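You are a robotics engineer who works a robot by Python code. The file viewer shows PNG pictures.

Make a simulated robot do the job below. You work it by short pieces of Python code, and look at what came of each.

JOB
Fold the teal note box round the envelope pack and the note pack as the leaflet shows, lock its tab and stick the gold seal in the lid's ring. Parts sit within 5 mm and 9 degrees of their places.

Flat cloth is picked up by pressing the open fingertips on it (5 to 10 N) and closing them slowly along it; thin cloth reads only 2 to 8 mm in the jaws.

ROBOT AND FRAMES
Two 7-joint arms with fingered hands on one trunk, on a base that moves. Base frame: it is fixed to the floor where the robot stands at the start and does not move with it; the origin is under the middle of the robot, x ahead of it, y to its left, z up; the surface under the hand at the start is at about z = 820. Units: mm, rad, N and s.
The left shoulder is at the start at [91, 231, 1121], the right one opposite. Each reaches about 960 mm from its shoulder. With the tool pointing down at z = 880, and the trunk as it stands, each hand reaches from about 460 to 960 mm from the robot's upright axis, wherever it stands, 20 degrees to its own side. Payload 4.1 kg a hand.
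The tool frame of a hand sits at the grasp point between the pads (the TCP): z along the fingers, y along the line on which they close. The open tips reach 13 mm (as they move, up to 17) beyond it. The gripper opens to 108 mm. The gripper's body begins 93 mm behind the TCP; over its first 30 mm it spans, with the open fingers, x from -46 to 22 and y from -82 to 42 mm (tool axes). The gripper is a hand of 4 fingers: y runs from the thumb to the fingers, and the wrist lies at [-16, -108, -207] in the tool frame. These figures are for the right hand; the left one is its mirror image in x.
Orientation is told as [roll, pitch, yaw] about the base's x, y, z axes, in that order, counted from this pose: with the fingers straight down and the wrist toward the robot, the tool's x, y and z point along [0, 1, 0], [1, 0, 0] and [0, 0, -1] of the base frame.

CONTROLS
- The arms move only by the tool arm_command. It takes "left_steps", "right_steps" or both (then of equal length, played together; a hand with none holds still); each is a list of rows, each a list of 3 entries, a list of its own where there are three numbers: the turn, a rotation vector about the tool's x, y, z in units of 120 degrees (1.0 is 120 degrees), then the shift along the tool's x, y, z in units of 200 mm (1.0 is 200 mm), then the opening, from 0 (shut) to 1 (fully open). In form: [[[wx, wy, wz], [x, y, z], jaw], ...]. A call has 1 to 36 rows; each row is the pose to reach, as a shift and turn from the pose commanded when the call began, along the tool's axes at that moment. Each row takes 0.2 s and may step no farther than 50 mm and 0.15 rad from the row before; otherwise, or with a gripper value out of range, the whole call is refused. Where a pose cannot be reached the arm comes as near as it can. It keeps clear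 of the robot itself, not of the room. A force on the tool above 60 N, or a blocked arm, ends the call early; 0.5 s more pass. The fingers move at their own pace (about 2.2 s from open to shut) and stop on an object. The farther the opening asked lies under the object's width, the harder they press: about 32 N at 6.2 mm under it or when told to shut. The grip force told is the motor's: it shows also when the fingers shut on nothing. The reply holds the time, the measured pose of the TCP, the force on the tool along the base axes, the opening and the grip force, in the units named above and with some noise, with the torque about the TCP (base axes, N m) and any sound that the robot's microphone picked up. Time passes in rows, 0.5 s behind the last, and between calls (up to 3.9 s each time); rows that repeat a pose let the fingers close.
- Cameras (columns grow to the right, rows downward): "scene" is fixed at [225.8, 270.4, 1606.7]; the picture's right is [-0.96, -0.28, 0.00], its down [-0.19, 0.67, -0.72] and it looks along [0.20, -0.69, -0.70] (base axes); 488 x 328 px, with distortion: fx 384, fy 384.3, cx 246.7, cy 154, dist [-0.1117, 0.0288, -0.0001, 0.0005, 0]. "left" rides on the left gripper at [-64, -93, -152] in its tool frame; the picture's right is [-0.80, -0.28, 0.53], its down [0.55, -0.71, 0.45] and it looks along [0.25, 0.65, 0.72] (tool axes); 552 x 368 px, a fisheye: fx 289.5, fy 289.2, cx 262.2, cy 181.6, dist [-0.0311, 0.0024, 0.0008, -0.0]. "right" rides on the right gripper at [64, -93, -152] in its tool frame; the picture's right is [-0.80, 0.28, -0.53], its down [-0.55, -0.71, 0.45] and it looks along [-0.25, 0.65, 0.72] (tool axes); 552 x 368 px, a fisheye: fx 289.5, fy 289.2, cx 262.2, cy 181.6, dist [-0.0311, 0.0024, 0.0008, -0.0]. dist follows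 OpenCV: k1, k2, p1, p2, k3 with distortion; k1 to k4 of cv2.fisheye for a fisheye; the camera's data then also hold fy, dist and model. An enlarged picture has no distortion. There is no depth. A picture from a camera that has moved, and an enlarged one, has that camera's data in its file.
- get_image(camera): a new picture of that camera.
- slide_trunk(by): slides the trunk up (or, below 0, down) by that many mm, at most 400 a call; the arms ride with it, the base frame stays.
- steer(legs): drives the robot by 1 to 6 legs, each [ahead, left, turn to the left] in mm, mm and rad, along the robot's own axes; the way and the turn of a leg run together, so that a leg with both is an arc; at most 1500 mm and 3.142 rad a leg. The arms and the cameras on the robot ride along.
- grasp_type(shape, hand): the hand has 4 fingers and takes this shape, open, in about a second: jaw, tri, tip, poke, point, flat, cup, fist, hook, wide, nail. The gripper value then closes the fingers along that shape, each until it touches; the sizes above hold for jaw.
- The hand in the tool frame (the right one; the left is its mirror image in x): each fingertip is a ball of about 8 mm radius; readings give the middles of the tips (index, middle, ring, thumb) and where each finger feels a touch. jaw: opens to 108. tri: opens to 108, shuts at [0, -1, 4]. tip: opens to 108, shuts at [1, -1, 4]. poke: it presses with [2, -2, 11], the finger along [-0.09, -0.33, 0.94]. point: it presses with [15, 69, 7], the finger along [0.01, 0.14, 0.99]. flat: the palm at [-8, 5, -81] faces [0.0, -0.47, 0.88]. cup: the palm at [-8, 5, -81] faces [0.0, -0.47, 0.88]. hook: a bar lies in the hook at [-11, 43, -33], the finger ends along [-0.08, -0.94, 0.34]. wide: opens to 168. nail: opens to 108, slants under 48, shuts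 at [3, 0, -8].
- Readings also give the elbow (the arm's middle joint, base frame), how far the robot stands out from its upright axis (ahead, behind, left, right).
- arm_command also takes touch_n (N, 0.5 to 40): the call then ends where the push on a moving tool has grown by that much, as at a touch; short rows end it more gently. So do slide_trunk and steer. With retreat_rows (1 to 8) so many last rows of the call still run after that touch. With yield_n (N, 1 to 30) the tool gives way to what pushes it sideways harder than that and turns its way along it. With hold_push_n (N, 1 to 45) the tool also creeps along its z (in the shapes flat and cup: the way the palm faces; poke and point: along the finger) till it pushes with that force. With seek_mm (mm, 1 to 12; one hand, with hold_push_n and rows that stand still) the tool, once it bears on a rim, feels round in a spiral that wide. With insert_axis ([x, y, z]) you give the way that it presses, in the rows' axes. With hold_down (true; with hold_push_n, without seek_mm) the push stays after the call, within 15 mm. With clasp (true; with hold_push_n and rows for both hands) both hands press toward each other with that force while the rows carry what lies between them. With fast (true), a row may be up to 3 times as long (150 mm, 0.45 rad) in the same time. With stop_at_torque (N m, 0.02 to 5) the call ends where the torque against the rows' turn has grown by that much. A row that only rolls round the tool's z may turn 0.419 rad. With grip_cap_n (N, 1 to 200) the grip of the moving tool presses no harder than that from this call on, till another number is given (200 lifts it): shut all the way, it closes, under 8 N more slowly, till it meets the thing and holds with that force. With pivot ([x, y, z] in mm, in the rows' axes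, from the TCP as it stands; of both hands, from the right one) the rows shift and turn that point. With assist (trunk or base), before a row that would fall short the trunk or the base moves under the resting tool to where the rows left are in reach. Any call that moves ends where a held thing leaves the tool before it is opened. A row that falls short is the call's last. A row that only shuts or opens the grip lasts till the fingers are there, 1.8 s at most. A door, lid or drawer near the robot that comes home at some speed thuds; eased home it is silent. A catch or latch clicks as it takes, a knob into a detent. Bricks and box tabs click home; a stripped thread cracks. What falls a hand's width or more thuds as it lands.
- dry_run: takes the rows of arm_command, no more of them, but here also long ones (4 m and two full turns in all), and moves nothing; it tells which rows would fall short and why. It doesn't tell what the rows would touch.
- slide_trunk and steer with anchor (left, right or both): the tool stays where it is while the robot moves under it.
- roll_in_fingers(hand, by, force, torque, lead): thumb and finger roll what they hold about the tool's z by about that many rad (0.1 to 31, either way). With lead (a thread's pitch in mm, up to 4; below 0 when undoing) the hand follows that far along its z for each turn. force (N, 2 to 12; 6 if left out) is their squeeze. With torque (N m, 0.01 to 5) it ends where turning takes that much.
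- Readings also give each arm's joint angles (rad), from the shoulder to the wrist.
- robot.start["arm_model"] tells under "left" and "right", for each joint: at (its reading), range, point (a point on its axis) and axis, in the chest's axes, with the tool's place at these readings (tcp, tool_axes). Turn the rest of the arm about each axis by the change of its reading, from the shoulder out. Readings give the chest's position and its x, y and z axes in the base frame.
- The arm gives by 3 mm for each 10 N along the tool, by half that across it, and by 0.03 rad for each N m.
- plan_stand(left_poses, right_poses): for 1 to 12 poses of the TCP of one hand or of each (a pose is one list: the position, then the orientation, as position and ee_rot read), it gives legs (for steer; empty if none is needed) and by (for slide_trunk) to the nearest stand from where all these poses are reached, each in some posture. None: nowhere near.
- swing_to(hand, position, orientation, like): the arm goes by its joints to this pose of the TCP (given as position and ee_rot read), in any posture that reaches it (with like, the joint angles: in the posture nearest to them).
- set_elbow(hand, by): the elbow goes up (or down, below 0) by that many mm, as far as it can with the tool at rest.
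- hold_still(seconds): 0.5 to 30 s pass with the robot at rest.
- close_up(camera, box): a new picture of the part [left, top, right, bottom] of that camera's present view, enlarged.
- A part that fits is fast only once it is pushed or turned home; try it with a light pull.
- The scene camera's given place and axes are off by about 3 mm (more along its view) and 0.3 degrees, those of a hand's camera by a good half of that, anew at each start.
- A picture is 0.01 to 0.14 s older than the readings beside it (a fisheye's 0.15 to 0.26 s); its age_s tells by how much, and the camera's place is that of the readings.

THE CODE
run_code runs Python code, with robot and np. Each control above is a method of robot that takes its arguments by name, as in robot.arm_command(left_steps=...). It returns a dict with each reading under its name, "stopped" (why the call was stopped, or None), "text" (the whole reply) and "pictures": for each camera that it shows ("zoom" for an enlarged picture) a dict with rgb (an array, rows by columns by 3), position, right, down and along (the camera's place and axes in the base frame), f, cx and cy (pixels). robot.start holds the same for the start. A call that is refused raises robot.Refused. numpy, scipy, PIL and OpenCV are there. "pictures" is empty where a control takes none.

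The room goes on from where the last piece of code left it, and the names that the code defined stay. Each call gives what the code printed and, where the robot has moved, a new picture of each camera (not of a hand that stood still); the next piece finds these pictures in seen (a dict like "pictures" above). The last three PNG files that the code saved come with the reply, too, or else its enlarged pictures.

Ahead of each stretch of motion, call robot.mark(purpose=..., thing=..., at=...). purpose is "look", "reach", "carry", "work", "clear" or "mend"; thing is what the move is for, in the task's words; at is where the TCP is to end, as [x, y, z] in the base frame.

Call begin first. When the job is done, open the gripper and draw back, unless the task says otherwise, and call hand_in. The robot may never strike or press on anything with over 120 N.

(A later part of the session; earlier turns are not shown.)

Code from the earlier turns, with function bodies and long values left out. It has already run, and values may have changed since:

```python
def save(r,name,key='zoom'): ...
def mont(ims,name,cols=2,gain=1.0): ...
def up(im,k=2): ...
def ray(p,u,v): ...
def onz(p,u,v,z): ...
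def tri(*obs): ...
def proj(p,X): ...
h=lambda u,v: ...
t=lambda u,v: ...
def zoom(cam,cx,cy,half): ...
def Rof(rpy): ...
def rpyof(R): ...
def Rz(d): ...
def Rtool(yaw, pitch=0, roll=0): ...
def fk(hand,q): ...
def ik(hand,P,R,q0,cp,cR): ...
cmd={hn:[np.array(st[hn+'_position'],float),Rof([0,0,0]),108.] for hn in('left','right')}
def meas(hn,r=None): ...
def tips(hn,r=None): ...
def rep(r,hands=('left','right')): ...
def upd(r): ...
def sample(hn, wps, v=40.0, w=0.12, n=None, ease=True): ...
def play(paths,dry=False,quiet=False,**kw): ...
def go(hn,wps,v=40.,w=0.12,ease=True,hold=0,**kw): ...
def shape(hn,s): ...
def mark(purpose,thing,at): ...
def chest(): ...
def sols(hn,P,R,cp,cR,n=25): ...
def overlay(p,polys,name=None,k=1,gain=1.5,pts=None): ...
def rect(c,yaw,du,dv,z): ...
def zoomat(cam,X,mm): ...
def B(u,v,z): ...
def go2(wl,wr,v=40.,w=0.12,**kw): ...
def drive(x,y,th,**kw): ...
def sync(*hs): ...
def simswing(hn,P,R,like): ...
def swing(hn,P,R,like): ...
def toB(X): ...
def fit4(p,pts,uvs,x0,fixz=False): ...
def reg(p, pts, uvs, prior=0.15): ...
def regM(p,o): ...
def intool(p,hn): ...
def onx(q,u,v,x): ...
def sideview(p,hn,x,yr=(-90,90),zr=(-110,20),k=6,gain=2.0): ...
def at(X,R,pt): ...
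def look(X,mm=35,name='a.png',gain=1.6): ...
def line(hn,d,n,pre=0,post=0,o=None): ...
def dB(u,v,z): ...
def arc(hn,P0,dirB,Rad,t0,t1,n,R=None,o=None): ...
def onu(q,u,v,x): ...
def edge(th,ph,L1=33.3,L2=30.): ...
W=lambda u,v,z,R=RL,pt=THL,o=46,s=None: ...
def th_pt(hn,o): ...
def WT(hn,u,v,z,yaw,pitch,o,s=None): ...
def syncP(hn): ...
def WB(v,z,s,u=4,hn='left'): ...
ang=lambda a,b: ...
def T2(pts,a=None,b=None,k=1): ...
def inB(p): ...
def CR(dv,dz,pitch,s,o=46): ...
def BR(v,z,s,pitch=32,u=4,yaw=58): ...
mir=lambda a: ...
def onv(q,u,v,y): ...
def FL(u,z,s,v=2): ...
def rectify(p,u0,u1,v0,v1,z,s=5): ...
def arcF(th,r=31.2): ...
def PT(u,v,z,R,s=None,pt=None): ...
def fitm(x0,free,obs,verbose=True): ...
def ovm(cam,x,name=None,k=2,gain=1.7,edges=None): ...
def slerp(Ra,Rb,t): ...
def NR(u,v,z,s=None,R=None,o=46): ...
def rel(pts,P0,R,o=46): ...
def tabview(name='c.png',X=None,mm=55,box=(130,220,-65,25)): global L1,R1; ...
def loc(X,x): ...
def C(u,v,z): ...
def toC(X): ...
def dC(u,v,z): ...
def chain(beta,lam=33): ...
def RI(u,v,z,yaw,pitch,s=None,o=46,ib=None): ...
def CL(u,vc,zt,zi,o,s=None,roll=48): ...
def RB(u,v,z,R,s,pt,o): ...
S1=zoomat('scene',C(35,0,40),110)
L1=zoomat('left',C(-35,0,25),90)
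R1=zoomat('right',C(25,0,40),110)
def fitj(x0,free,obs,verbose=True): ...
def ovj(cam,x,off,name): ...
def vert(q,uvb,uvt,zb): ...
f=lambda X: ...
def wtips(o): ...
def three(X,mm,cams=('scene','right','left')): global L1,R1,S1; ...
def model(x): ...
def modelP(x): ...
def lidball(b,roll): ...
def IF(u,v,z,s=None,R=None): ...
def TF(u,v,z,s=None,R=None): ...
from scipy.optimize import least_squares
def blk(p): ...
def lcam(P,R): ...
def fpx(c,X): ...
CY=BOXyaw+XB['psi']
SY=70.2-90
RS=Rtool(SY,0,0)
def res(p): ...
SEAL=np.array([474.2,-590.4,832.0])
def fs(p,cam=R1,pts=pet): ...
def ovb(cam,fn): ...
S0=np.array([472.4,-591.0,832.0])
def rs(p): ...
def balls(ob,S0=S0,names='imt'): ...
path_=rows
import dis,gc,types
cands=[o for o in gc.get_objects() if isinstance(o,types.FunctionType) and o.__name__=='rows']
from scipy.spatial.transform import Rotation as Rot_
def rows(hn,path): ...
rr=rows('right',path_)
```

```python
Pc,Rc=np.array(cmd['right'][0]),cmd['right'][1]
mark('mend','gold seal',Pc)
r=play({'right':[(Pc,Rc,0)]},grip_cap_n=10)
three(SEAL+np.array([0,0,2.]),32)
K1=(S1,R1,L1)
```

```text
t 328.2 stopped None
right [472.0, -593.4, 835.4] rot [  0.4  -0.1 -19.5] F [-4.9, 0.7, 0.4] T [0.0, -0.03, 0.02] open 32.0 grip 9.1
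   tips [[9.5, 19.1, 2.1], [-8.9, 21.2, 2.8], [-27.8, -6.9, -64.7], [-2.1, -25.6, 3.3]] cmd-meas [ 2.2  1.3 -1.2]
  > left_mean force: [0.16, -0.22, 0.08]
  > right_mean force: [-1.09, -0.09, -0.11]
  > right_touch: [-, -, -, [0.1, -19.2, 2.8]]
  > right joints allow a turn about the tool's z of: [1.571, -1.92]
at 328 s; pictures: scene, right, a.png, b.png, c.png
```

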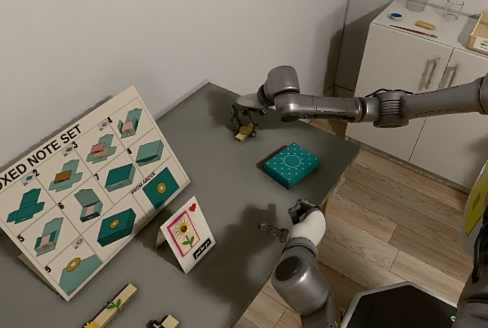

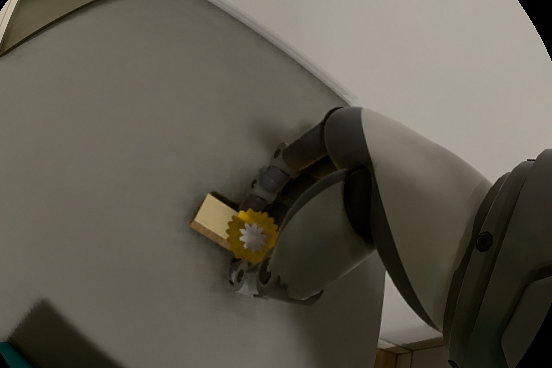

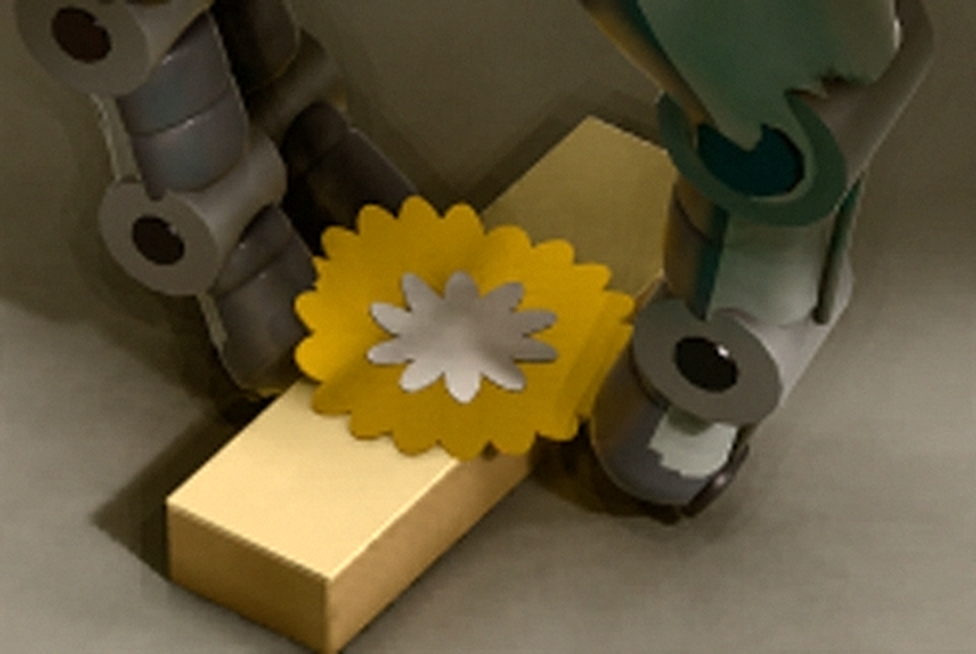

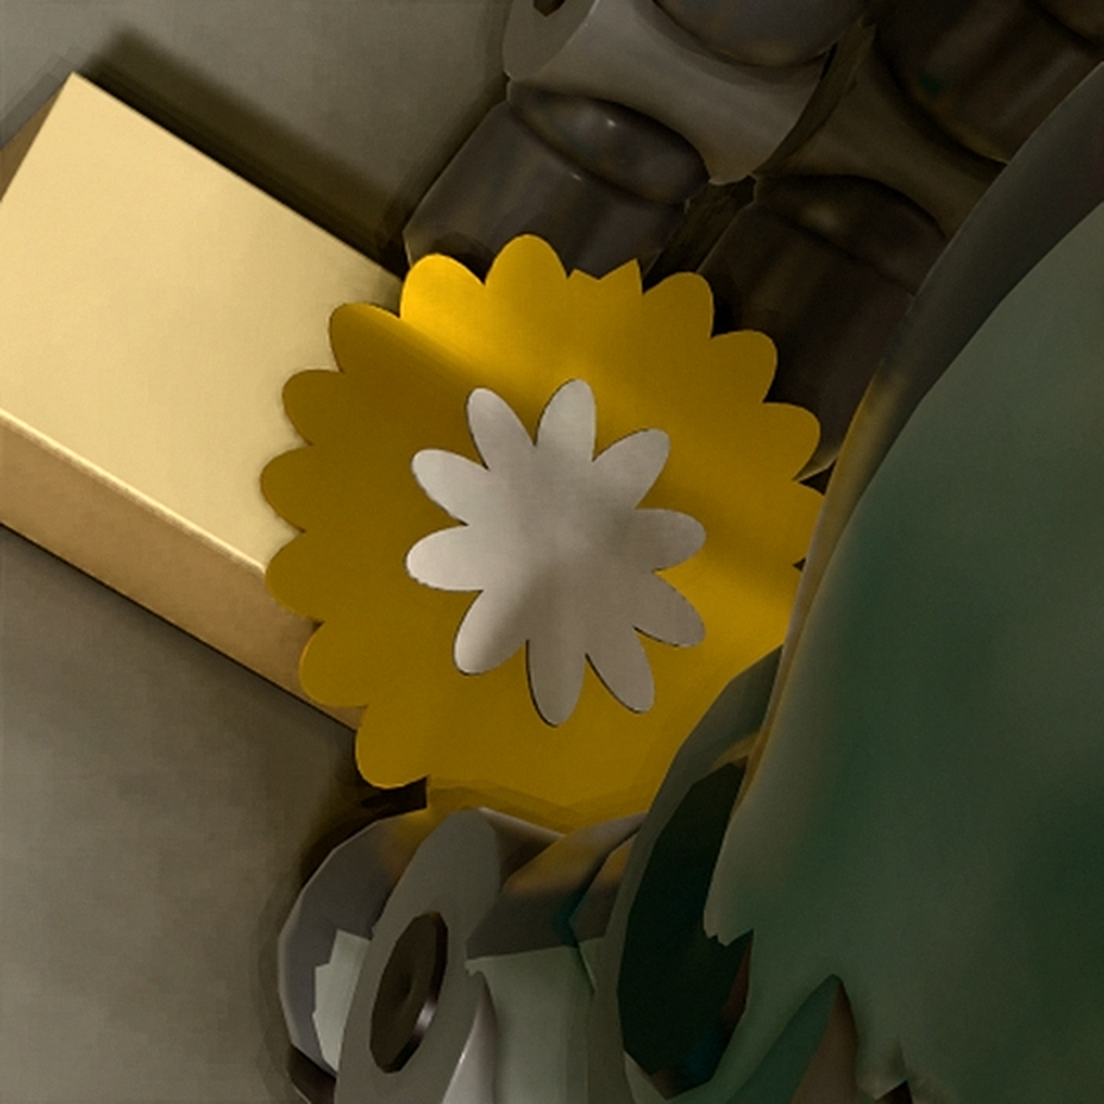

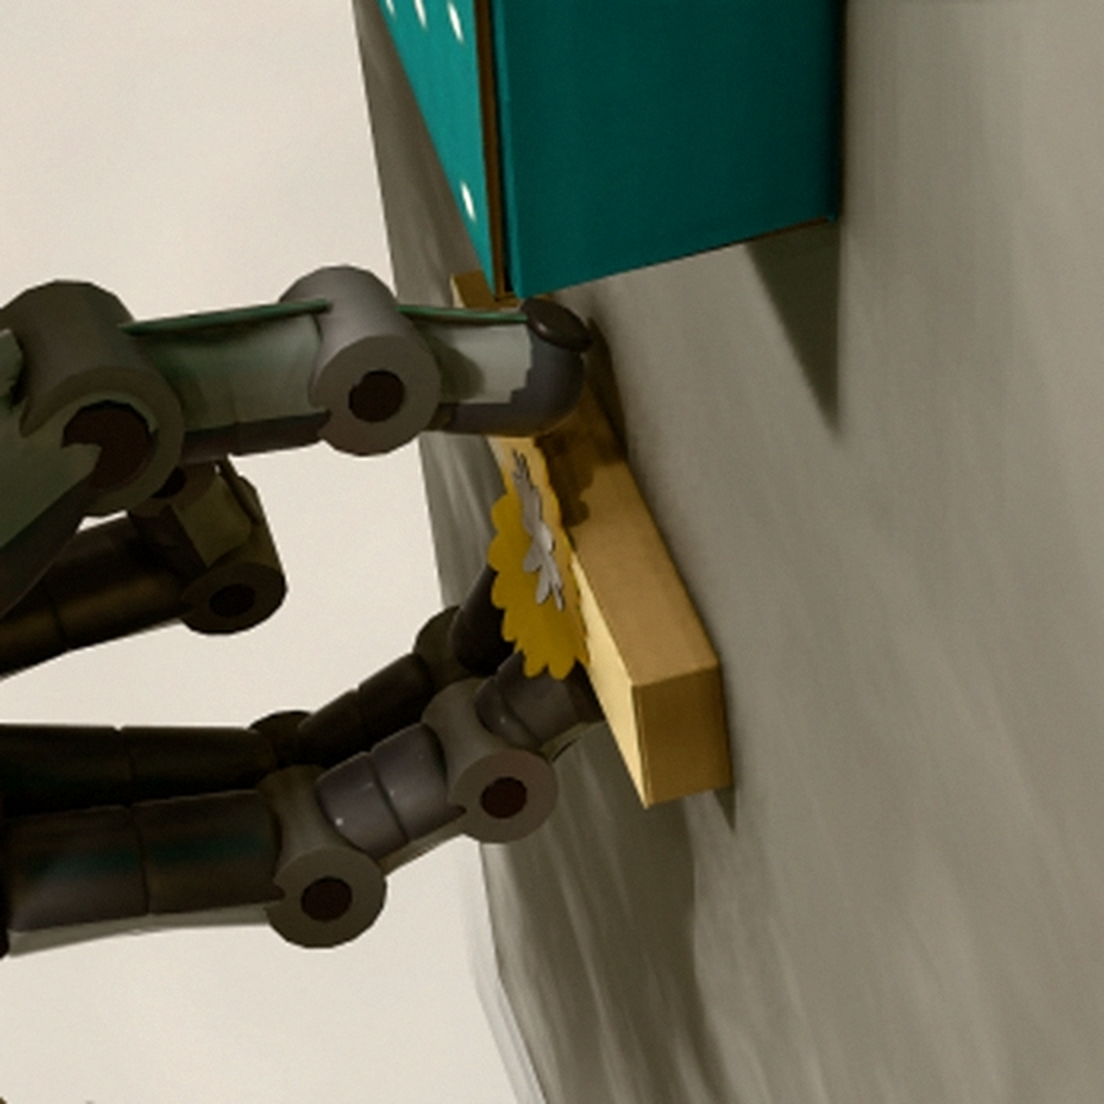

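```python
Sc,Rc_,Lc=K1
def anchored(cam,uv,prior):
    # shift the camera (least change) so that the seal's centre projects on uv
    c=dict(cam); o=np.array(prior,float)
    u,v=h(*uv); d=np.array(cam['along'])+np.array(cam['right'])*(u-cam['cx'])/cam['f']+np.array(cam['down'])*(v-cam['cy'])/cam['f']; d/=np.linalg.norm(d)
    p=np.array(cam['position'])-o; e=S0-p; e-= (e@d)*d
    c['position']=p+e; return c
cs=anchored(Sc,(462,336),[3.8,1,-.7]); cr=anchored(Rc_,(556,552),[0,0,2.4]); cl=anchored(Lc,(538,527),[1,0,3])
def tri2(obs):
    f=lambda X: np.concatenate([(np.array(proj(c,X)).ravel()-np.array(h(*uv)))*np.linalg.norm(X-c['position'])/c['f'] for c,uv in obs])
    s=least_squares(f,S0); return s.x,np.std(s.fun)
def sl(X): 
    d=RS.T@(X-S0); return np.array([d[0],d[1],-d[2]])
for a,ps,pr_ in [(72,(318,410),(340,305)),(54,(297,358),(430,253)),(36,(295,303),(528,234)),(0,(327,232),(700,273)),(-18,(371,203),(768,335)),(-36,(414,195),(815,415))]:
    X,e=tri2([(cs,ps),(cr,pr_)]); q=sl(X); y0=19.9*np.cos(np.radians(a)); z=q[2]+0.4
    yh=(y0**2-q[1]**2-z**2)/(2*(y0-q[1])) if abs(y0-q[1])>.2 else np.nan
    print(a,np.round(q,1),'flat',np.round([19.9*np.sin(np.radians(a)),y0],1),'hinge',round(yh,1),round(e,2),np.round(np.array(proj(cl,X)).ravel()*2))
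for pit in (-25,-35,-45,-55):
    Rt=Rtool(SY,pit,0); Rt2=Rtool(CY,pit,0)
    rr=rows('right',[(S0+[0,0,30],Rt,20),(S0+RS@np.array([0,11,-5]),Rt,20),(C(0,0,90),Rt2,20),(C(12,0,48),Rt2,20)])
    print(pit,robot.dry_run(right_steps=rr)['text'][:420].replace('\n',' | '))
```

```text
72 [18.7  6.2 -0.2] flat [18.9  6.1] hinge nan 0.32 [586. 660.]
54 [15.6 11.2  2.5] flat [16.1 11.7] hinge 3.2 0.25 [563. 675.]
36 [11.2 14.5  5.5] flat [11.7 16.1] hinge 4.5 0.12 [534. 673.]
0 [-0.1 18.6  6. ] flat [ 0.  19.9] hinge 3.1 0.24 [508. 635.]
-18 [-5.1 16.2  7.8] flat [-6.1 18.9] hinge 5.1 0.18 [483. 599.]
-36 [-10.9  14.5   5.8] flat [-11.7  16.1] hinge 2.8 0.16 [484. 558.]
-25 every row is in reach | right fingertips at the last pose, as now bent (base frame): [[336.0, -489.0, 857.0], [328.0, -506.0, 856.0], [322.0, -523.0, 930.0], [296.0, -479.0, 876.0]]
-35 every row is in reach | right fingertips at the last pose, as now bent (base frame): [[334.0, -488.0, 855.0], [326.0, -505.0, 853.0], [331.0, -529.0, 925.0], [297.0, -480.0, 880.0]]
-45 right hand would fall short: row 1, 2 (row 1: the arm is stretched; short by 2.0 mm and 0.07 rad; another posture of the arm reaches the last pose; with assist the robot looks for a place from which the rows are in reach) | right fingertips at the last pose, as now bent (base frame): [[332.0, -487.0, 852.0], [324.0, -503.0, 851.0], [339.0, -533.0, 919.0], [299.0, -481.0, 883.0]]
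-55 right hand would fall short: row 1, 2, 3 (row 1: the arm is stretched; short by 7.0 mm and 0.244 rad; another posture of the arm reaches the last pose; with assist the robot looks for a place from which the rows are in reach) | right fingertips at the last pose, as now bent (base frame): [[329.0, -486.0, 851.0], [321.0, -502.0, 849.0], [346.0, -538.0, 911.0], [302.0, -482.0, 887.0]]
at 328 s; pictures: scene
```

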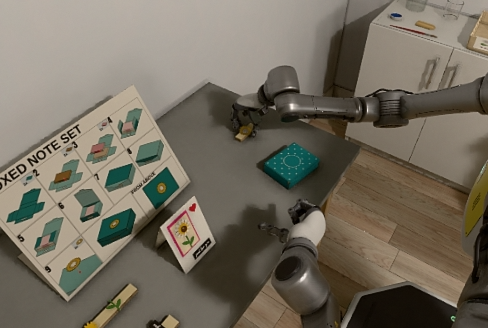

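```python
def SL(x,y,z): return S0+RS@np.array([x,y,-z],float)
Pc,Rc=np.array(cmd['right'][0]),cmd['right'][1]
mark('mend','gold seal',Pc+np.array([0,0,26.]))
r=play({'right':[(Pc+np.array([0,0,z]),Rc,56) for z in (0,0,1,6,16,26)]},quiet=True)
shape('right','tip')
RT=Rtool(SY,-28,0)
IR=np.array([1.5,14.5,5.0])
wps=[(SL(0,8,36),slerp(Rc,RT,0.3),60,8),(at(SL(0,31,16),RT,IR),RT,14,6)]
mark('mend','gold seal',wps[-1][0])
r=go('right',wps,w=0.06,hold=1)
three(SL(0,12,10),38)
```

```text
t 335.0 stopped None
right [489.4, -600.2, 858.6] rot [  0.3  27.7 -19.4] F [-0.7, -0.5, 0.1] T [0.0, 0.01, -0.03] open 14.6 grip 0.0
   tips [[1.2, 13.2, 4.2], [-10.1, -4.5, -51.6], [-26.2, -7.5, -59.3], [-0.3, -16.7, 2.7]] cmd-meas [1.8 0.8 0.6]
  > right joints allow a turn about the tool's z of: [0.524, -0.698]
at 335 s; pictures: scene, right, a.png, b.png, c.png
```

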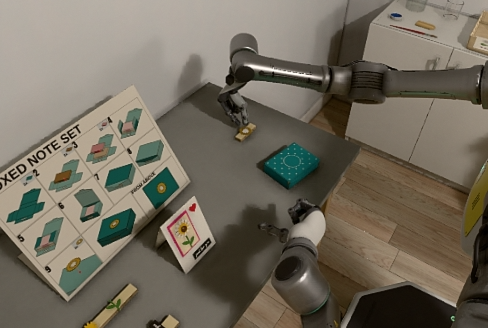

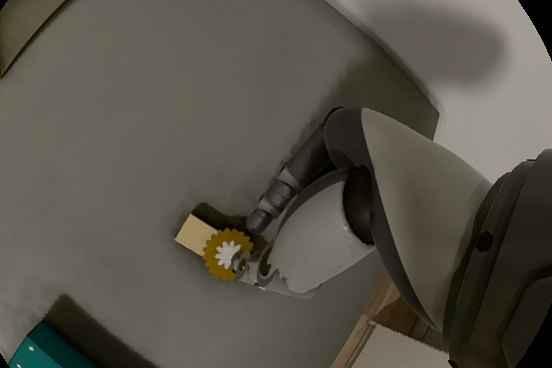

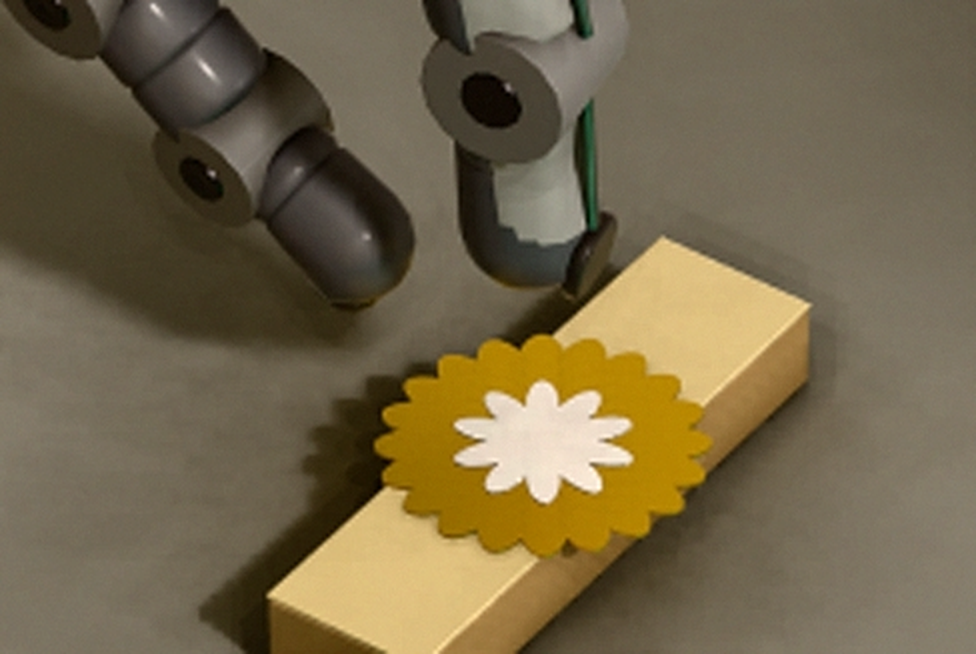

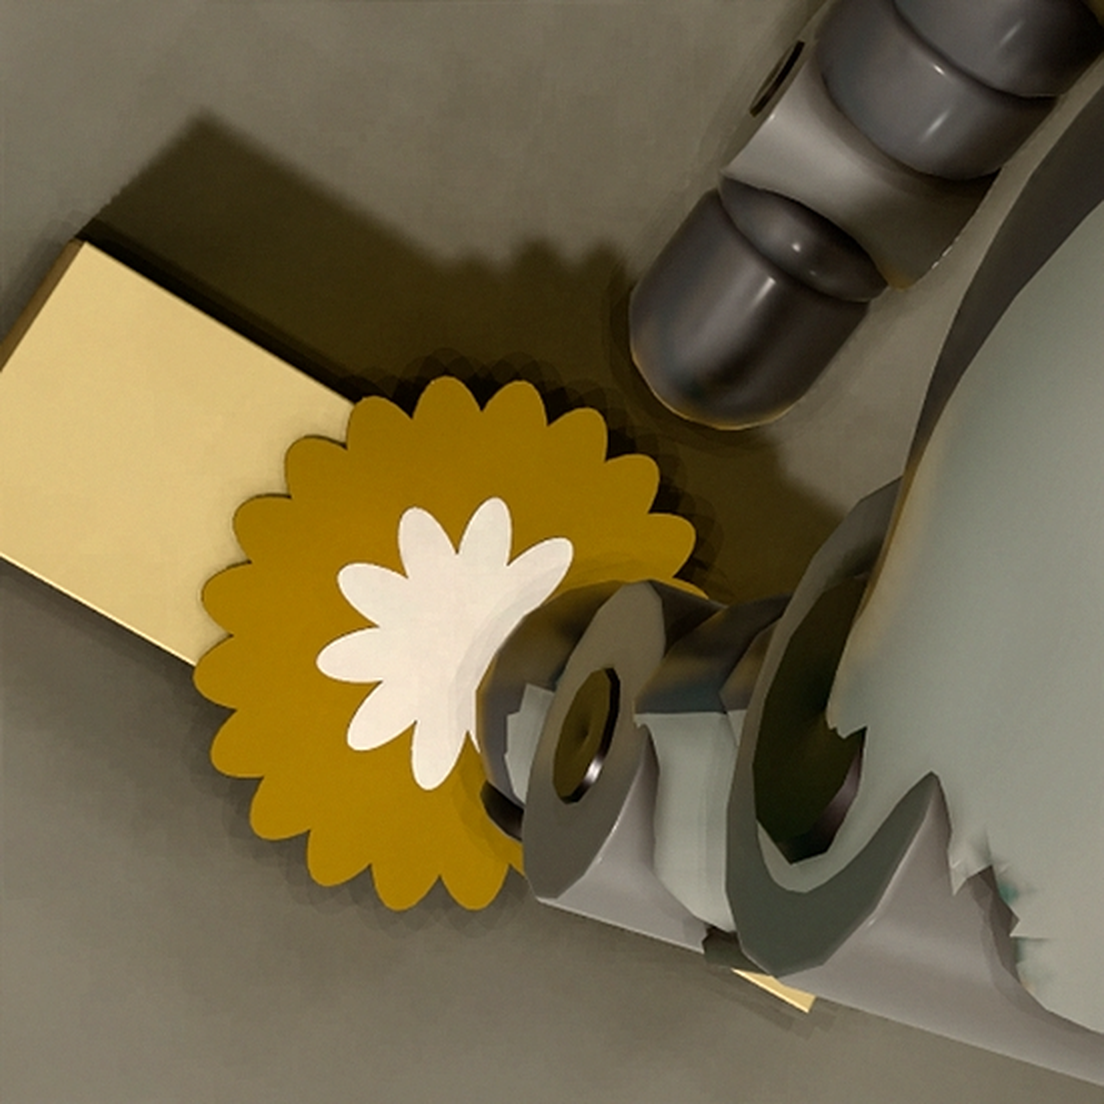

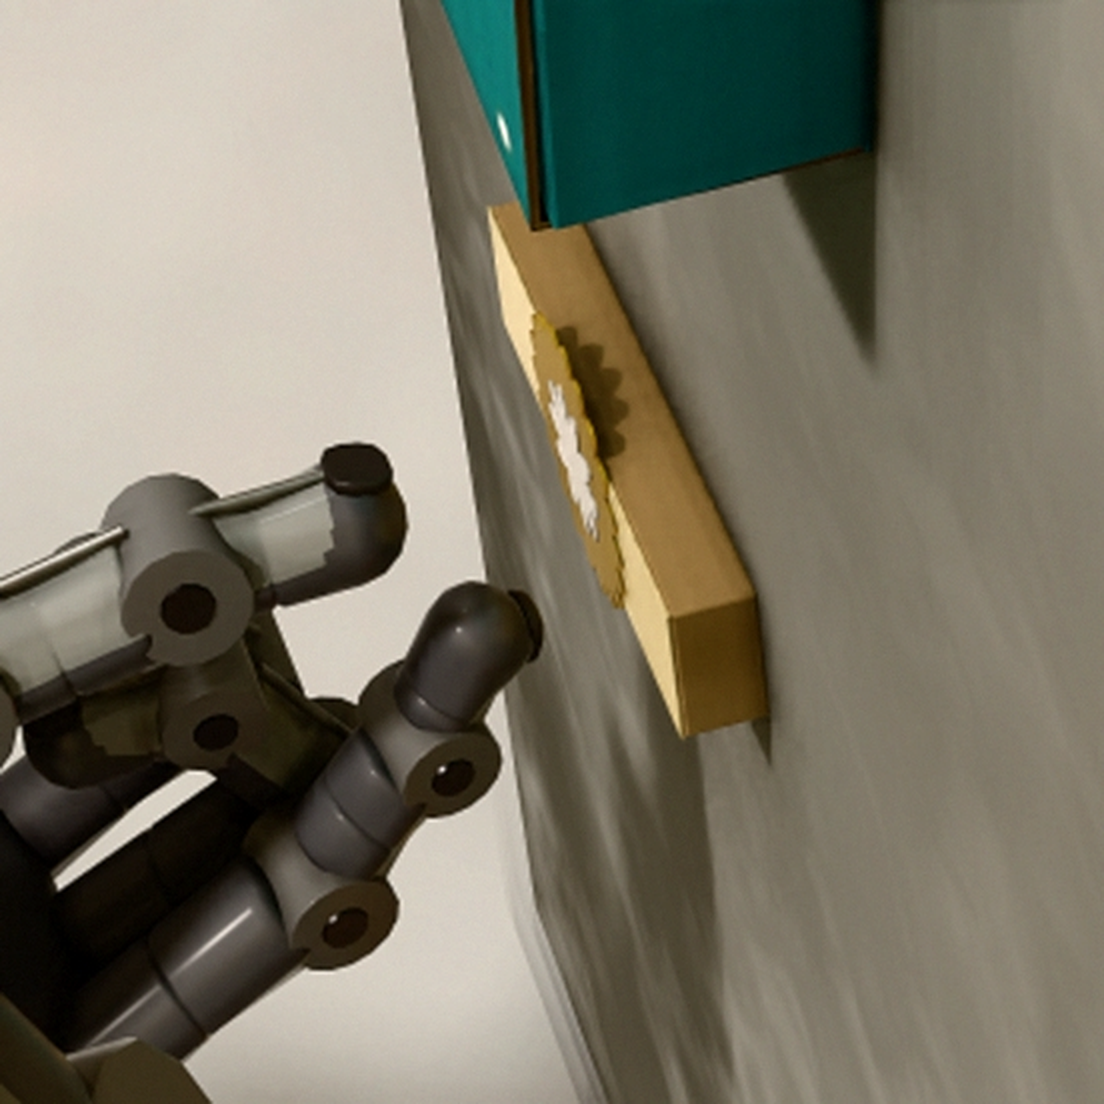

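```python
def two(ss,sr,sl_,pts):
    global cs,cr,cl
    cs=anchored(S1,ss,[3.8,1,-.7]); cr=anchored(R1,sr,[0,0,2.4]); cl=anchored(L1,sl_,[1,0,3])
    out={}
    P,R=meas('right')
    for n,(a,b,c) in pts.items():
        X,e=tri2([(cam,uv) for cam,uv in ((cs,a),(cr,b),(cl,c)) if uv is not None]); out[n]=X
        print(n,'SL',np.round(sl(X),1),'err',round(e,2),'in tool',np.round(R.T@(X-P),1))
    return out
bb=two((543,441),(455,640),(574,459),{'i':((355,243),(728,332),(475,636)),'t':((522,226),(591,697),(352,530))})
```

```text
i SL [-0.6 28.3 16.7] err 0.25 in tool [ 2.2 12.7  4.5]
t SL [-0.1  2.7 31.5] err 0.24 in tool [  2.8 -16.8   3.3]
at 335 s; pictures: none, as the robot has not moved
```

```python
Pc,Rc=np.array(cmd['right'][0]),cmd['right'][1]
I0=bb['i'].copy()
def IP(x,y,z): return Pc+SL(x,y,z)-I0
wps=[(IP(0,30.5,6),Rc,14,4),(IP(0,30,-2.4),Rc,14,3),(IP(0,27.2,-2.4),Rc,14,2),(IP(0,24.2,-0.6),Rc,14,1.5)]
mark('mend','gold seal',wps[-1][0])
r=go('right',wps,touch_n=7)
three(SL(0,12,4),30)
```

```text
t 338.2 stopped None
right [486.9, -598.5, 841.2] rot [  0.3  27.7 -19.4] F [1.1, -0.5, -0.5] T [-0.01, -0.03, 0.0] open 14.3 grip 0.2
   tips [[-0.3, 15.1, 4.5], [-10.1, -4.5, -51.6], [-26.5, -8.6, -59.2], [0.5, -14.8, 2.7]] cmd-meas [0.7 1.1 0.7]
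  > right_touch: [[-1.2, 9.5, 7.1], -, -, -]
  > right joints allow a turn about the tool's z of: [0.698, -0.873]
at 338 s; pictures: scene, right, a.png, b.png, c.png
```

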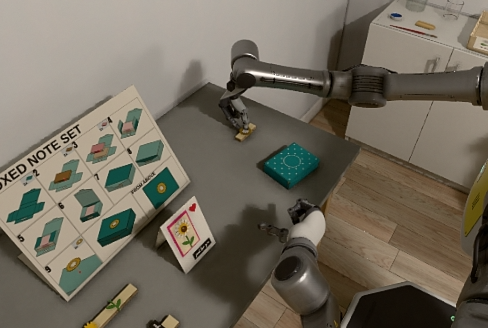

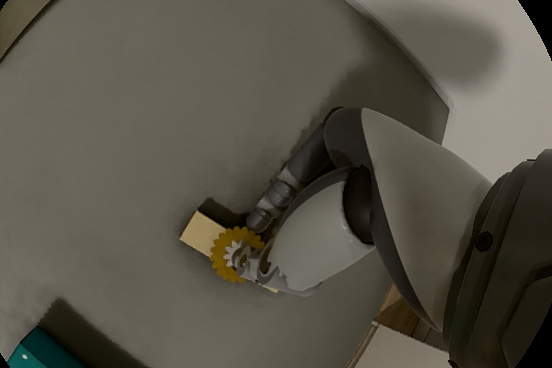

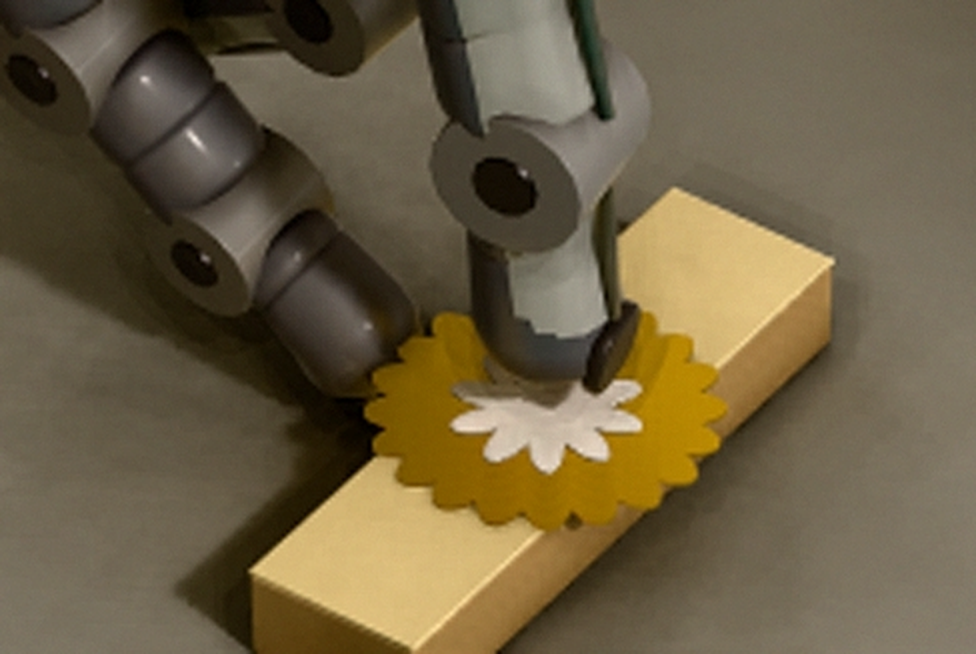

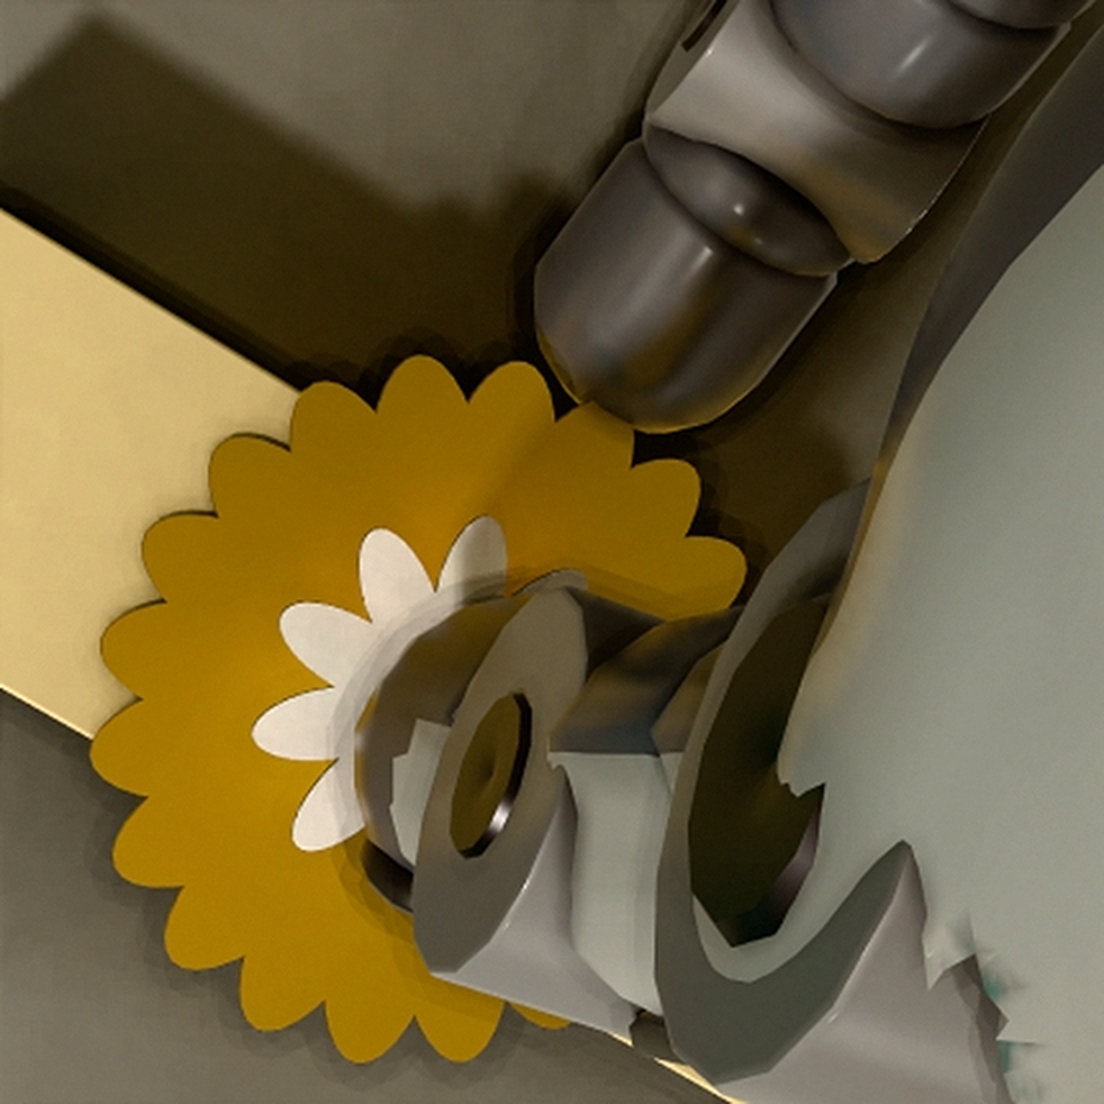

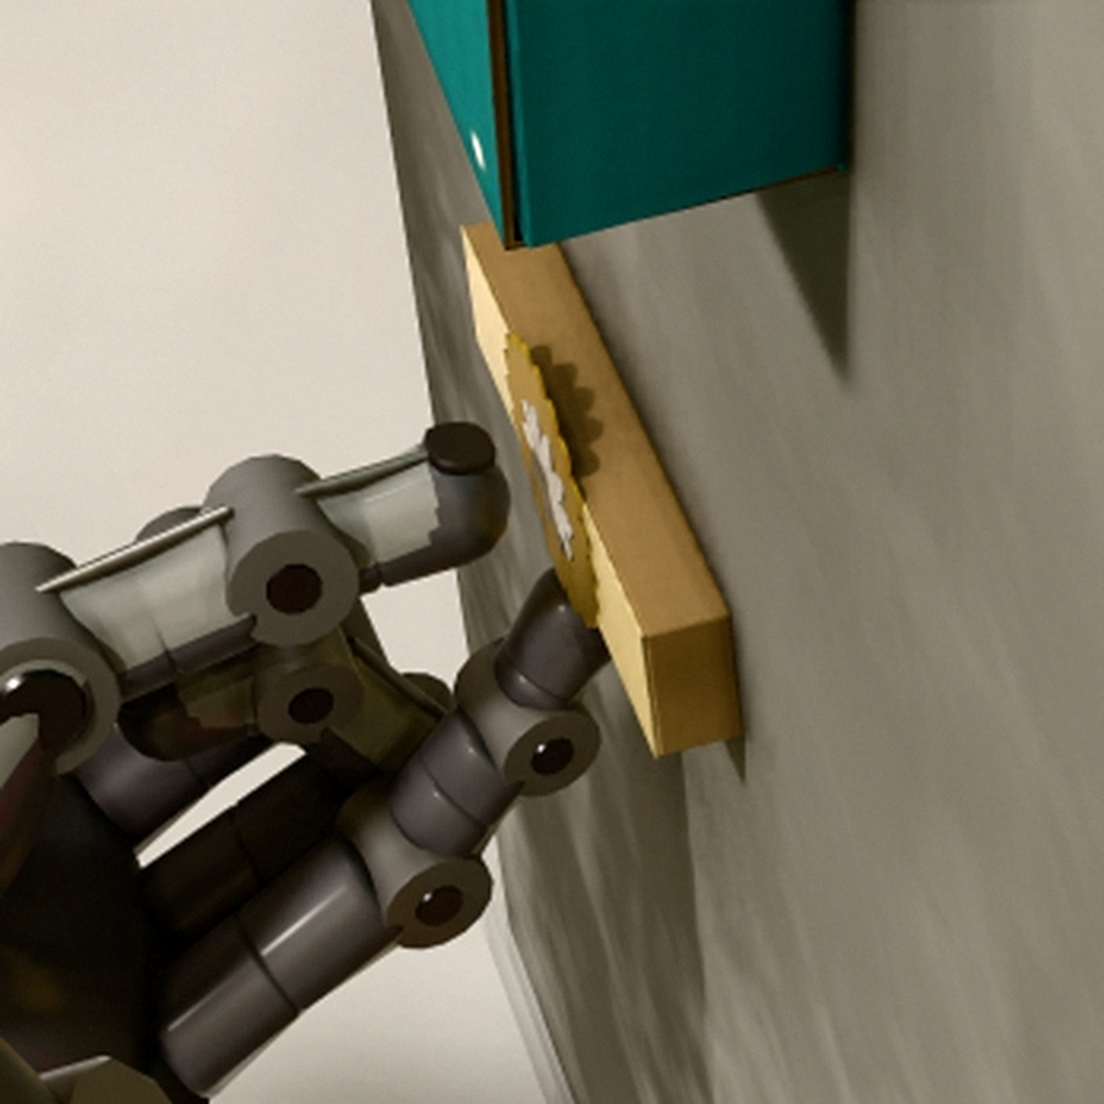

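```python
bb=two((547,410),(420,707),(548,478),{'i':((360,338),(657,311),(572,621)),'t':((535,316),(498,733),(454,510))})
print(np.round(np.array(proj(cr,SL(0,19.9,-0.4))).ravel()*2),np.round(np.array(proj(cr,SL(19.9,0,-0.4))).ravel()*2),np.round(np.array(proj(cr,SL(0,-19.9,-0.4))).ravel()*2))
```

```text
i SL [ 0.3 26.  -1. ] err 0.46 in tool [ 2.4 13.5  4.5]
t SL [ 0.1  1.3 13.3] err 0.15 in tool [  2.4 -15.1   3.3]
[597. 400.] [123. 530.] [ 230. 1027.]
at 338 s; pictures: none, as the robot has not moved
```

```python
Pc,Rc=np.array(cmd['right'][0]),cmd['right'][1]
I0=SL(0.2,25.2,-1.0)   # where the index would stand without the light load
wps=[(IP(0,27.3,-1.6),Rc,14,2.3),(IP(0,26.8,-3.7),Rc,14,2.2),(IP(0,23.4,-3.6),Rc,14,1.8),(IP(0,22.0,-1.0),Rc,14,1.5),(IP(0,20.6,0.8),Rc,14,1.2)]
mark('mend','gold seal',wps[-1][0])
r=go('right',wps,touch_n=9)
three(SL(0,12,4),30)
```

```text
t 340.4 stopped None
right [483.2, -598.1, 843.5] rot [  0.3  27.7 -19.4] F [0.7, 0.5, 0.1] T [0.06, 0.0, 0.01] open 15.9 grip 0.1
   tips [[0.8, 13.2, 3.9], [-10.1, -4.5, -51.6], [-26.5, -8.6, -59.2], [0.5, -15.7, 3.6]] cmd-meas [-0.   2.1  0.2]
  > right joints allow a turn about the tool's z of: [0.698, -0.873]
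at 340 s; pictures: scene, right, a.png, b.png, c.png
```

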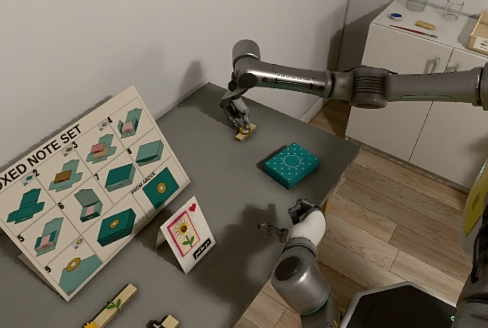

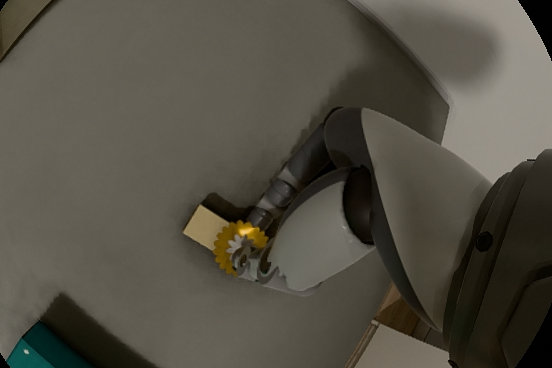

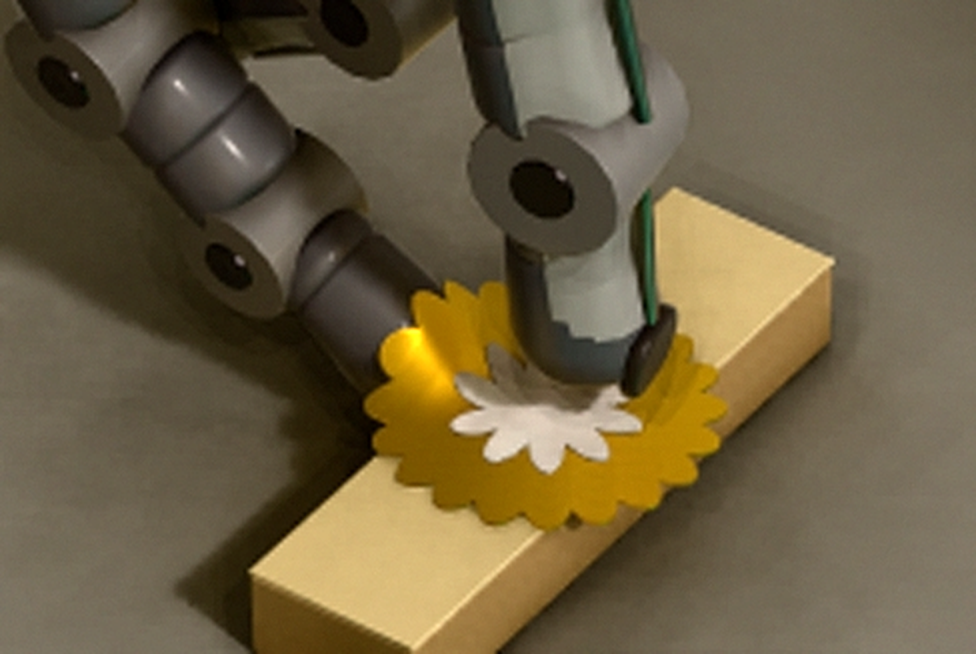

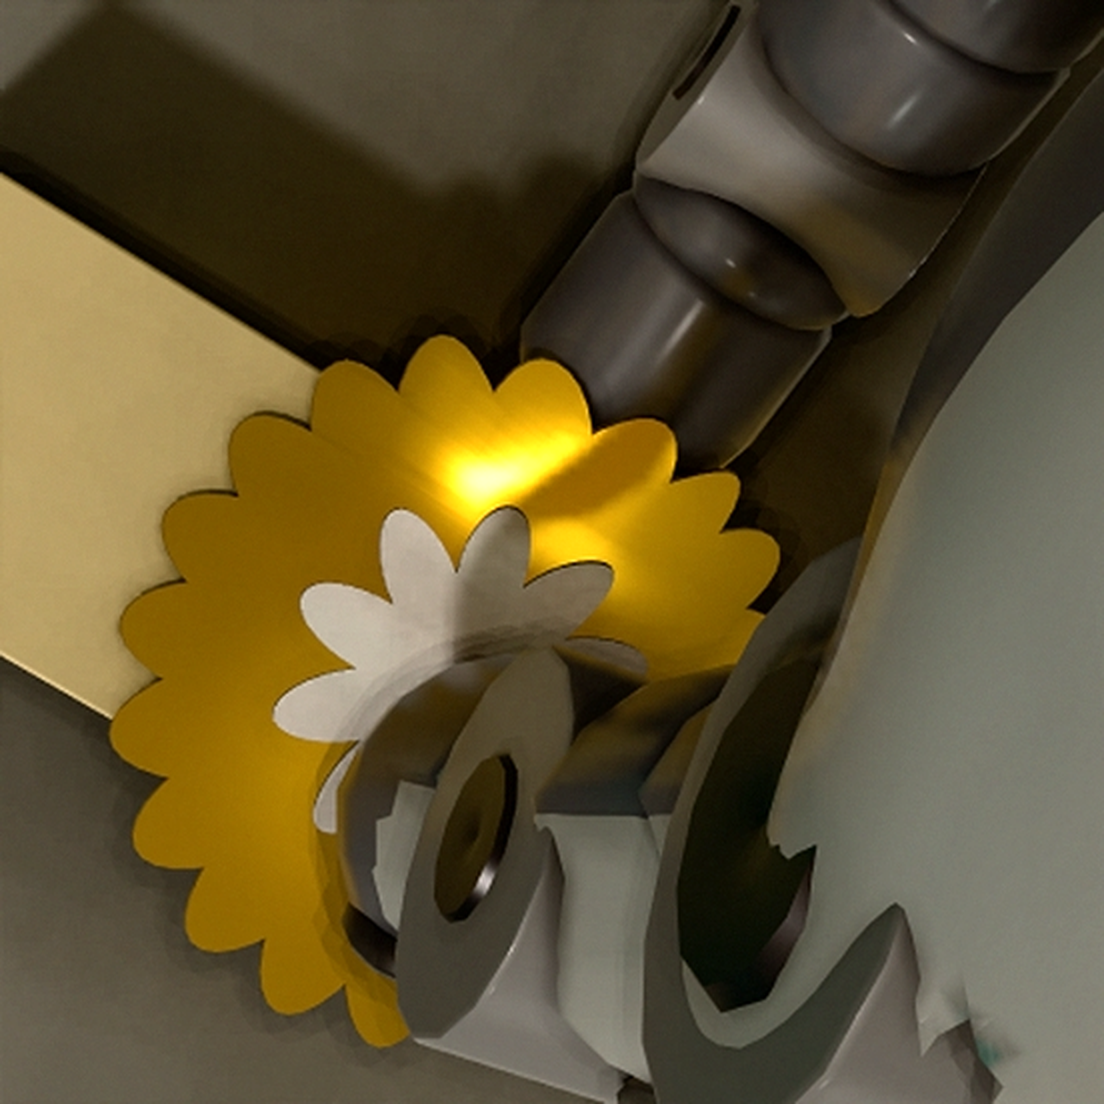

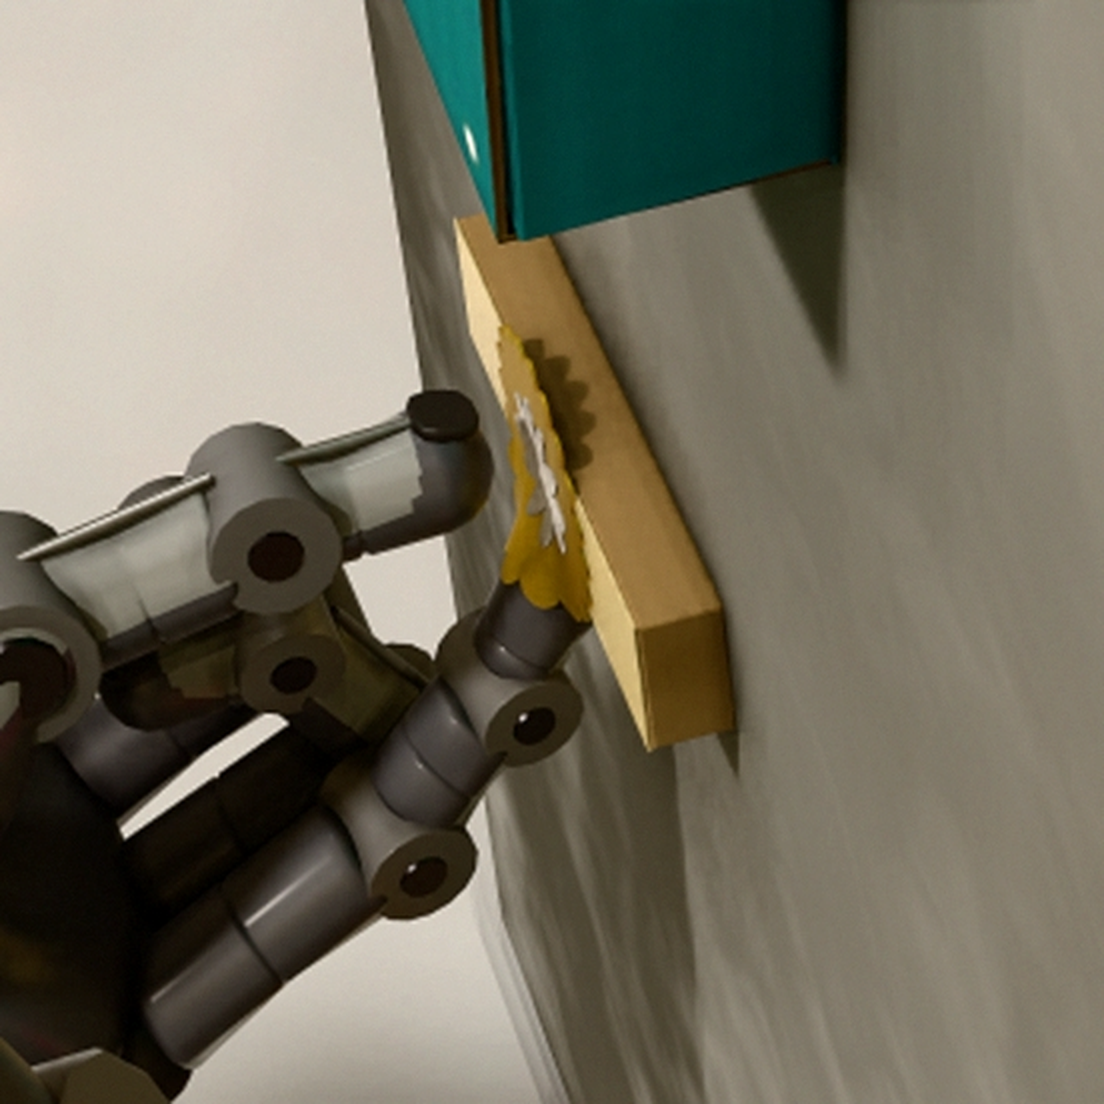

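```python
Pc,Rc=np.array(cmd['right'][0]),cmd['right'][1]
D=lambda y,z: RS@np.array([0,y,-z],float)
pth=[(Pc+D(1.6,-1.5),Rc,14),(Pc+D(3.1,-2.9),Rc,0),(Pc+D(3.1,-2.9),Rc,0)]
mark('mend','gold seal',pth[-1][0])
r=play({'right':pth},grip_cap_n=14)
three(SL(0,10,4),30)
```

```text
t 341.5 stopped None
right [485.2, -599.2, 840.0] rot [  0.3  27.7 -19.4] F [-0.1, -1.6, 0.5] T [0.0, 0.0, 0.0] open 0.1 grip 0.0
   tips [[1.2, 8.4, 4.8], [-10.1, -4.5, -51.6], [-26.5, -8.6, -59.2], [1.1, -9.3, 3.3]] cmd-meas [0.9 2.1 0.8]
  > right_touch: [[4.1, 7.2, 4.9], -, -, [1.0, -1.3, 6.6]]
  > right joints allow a turn about the tool's z of: [0.698, -0.873]
at 341 s; pictures: scene, right, a.png, b.png, c.png
```

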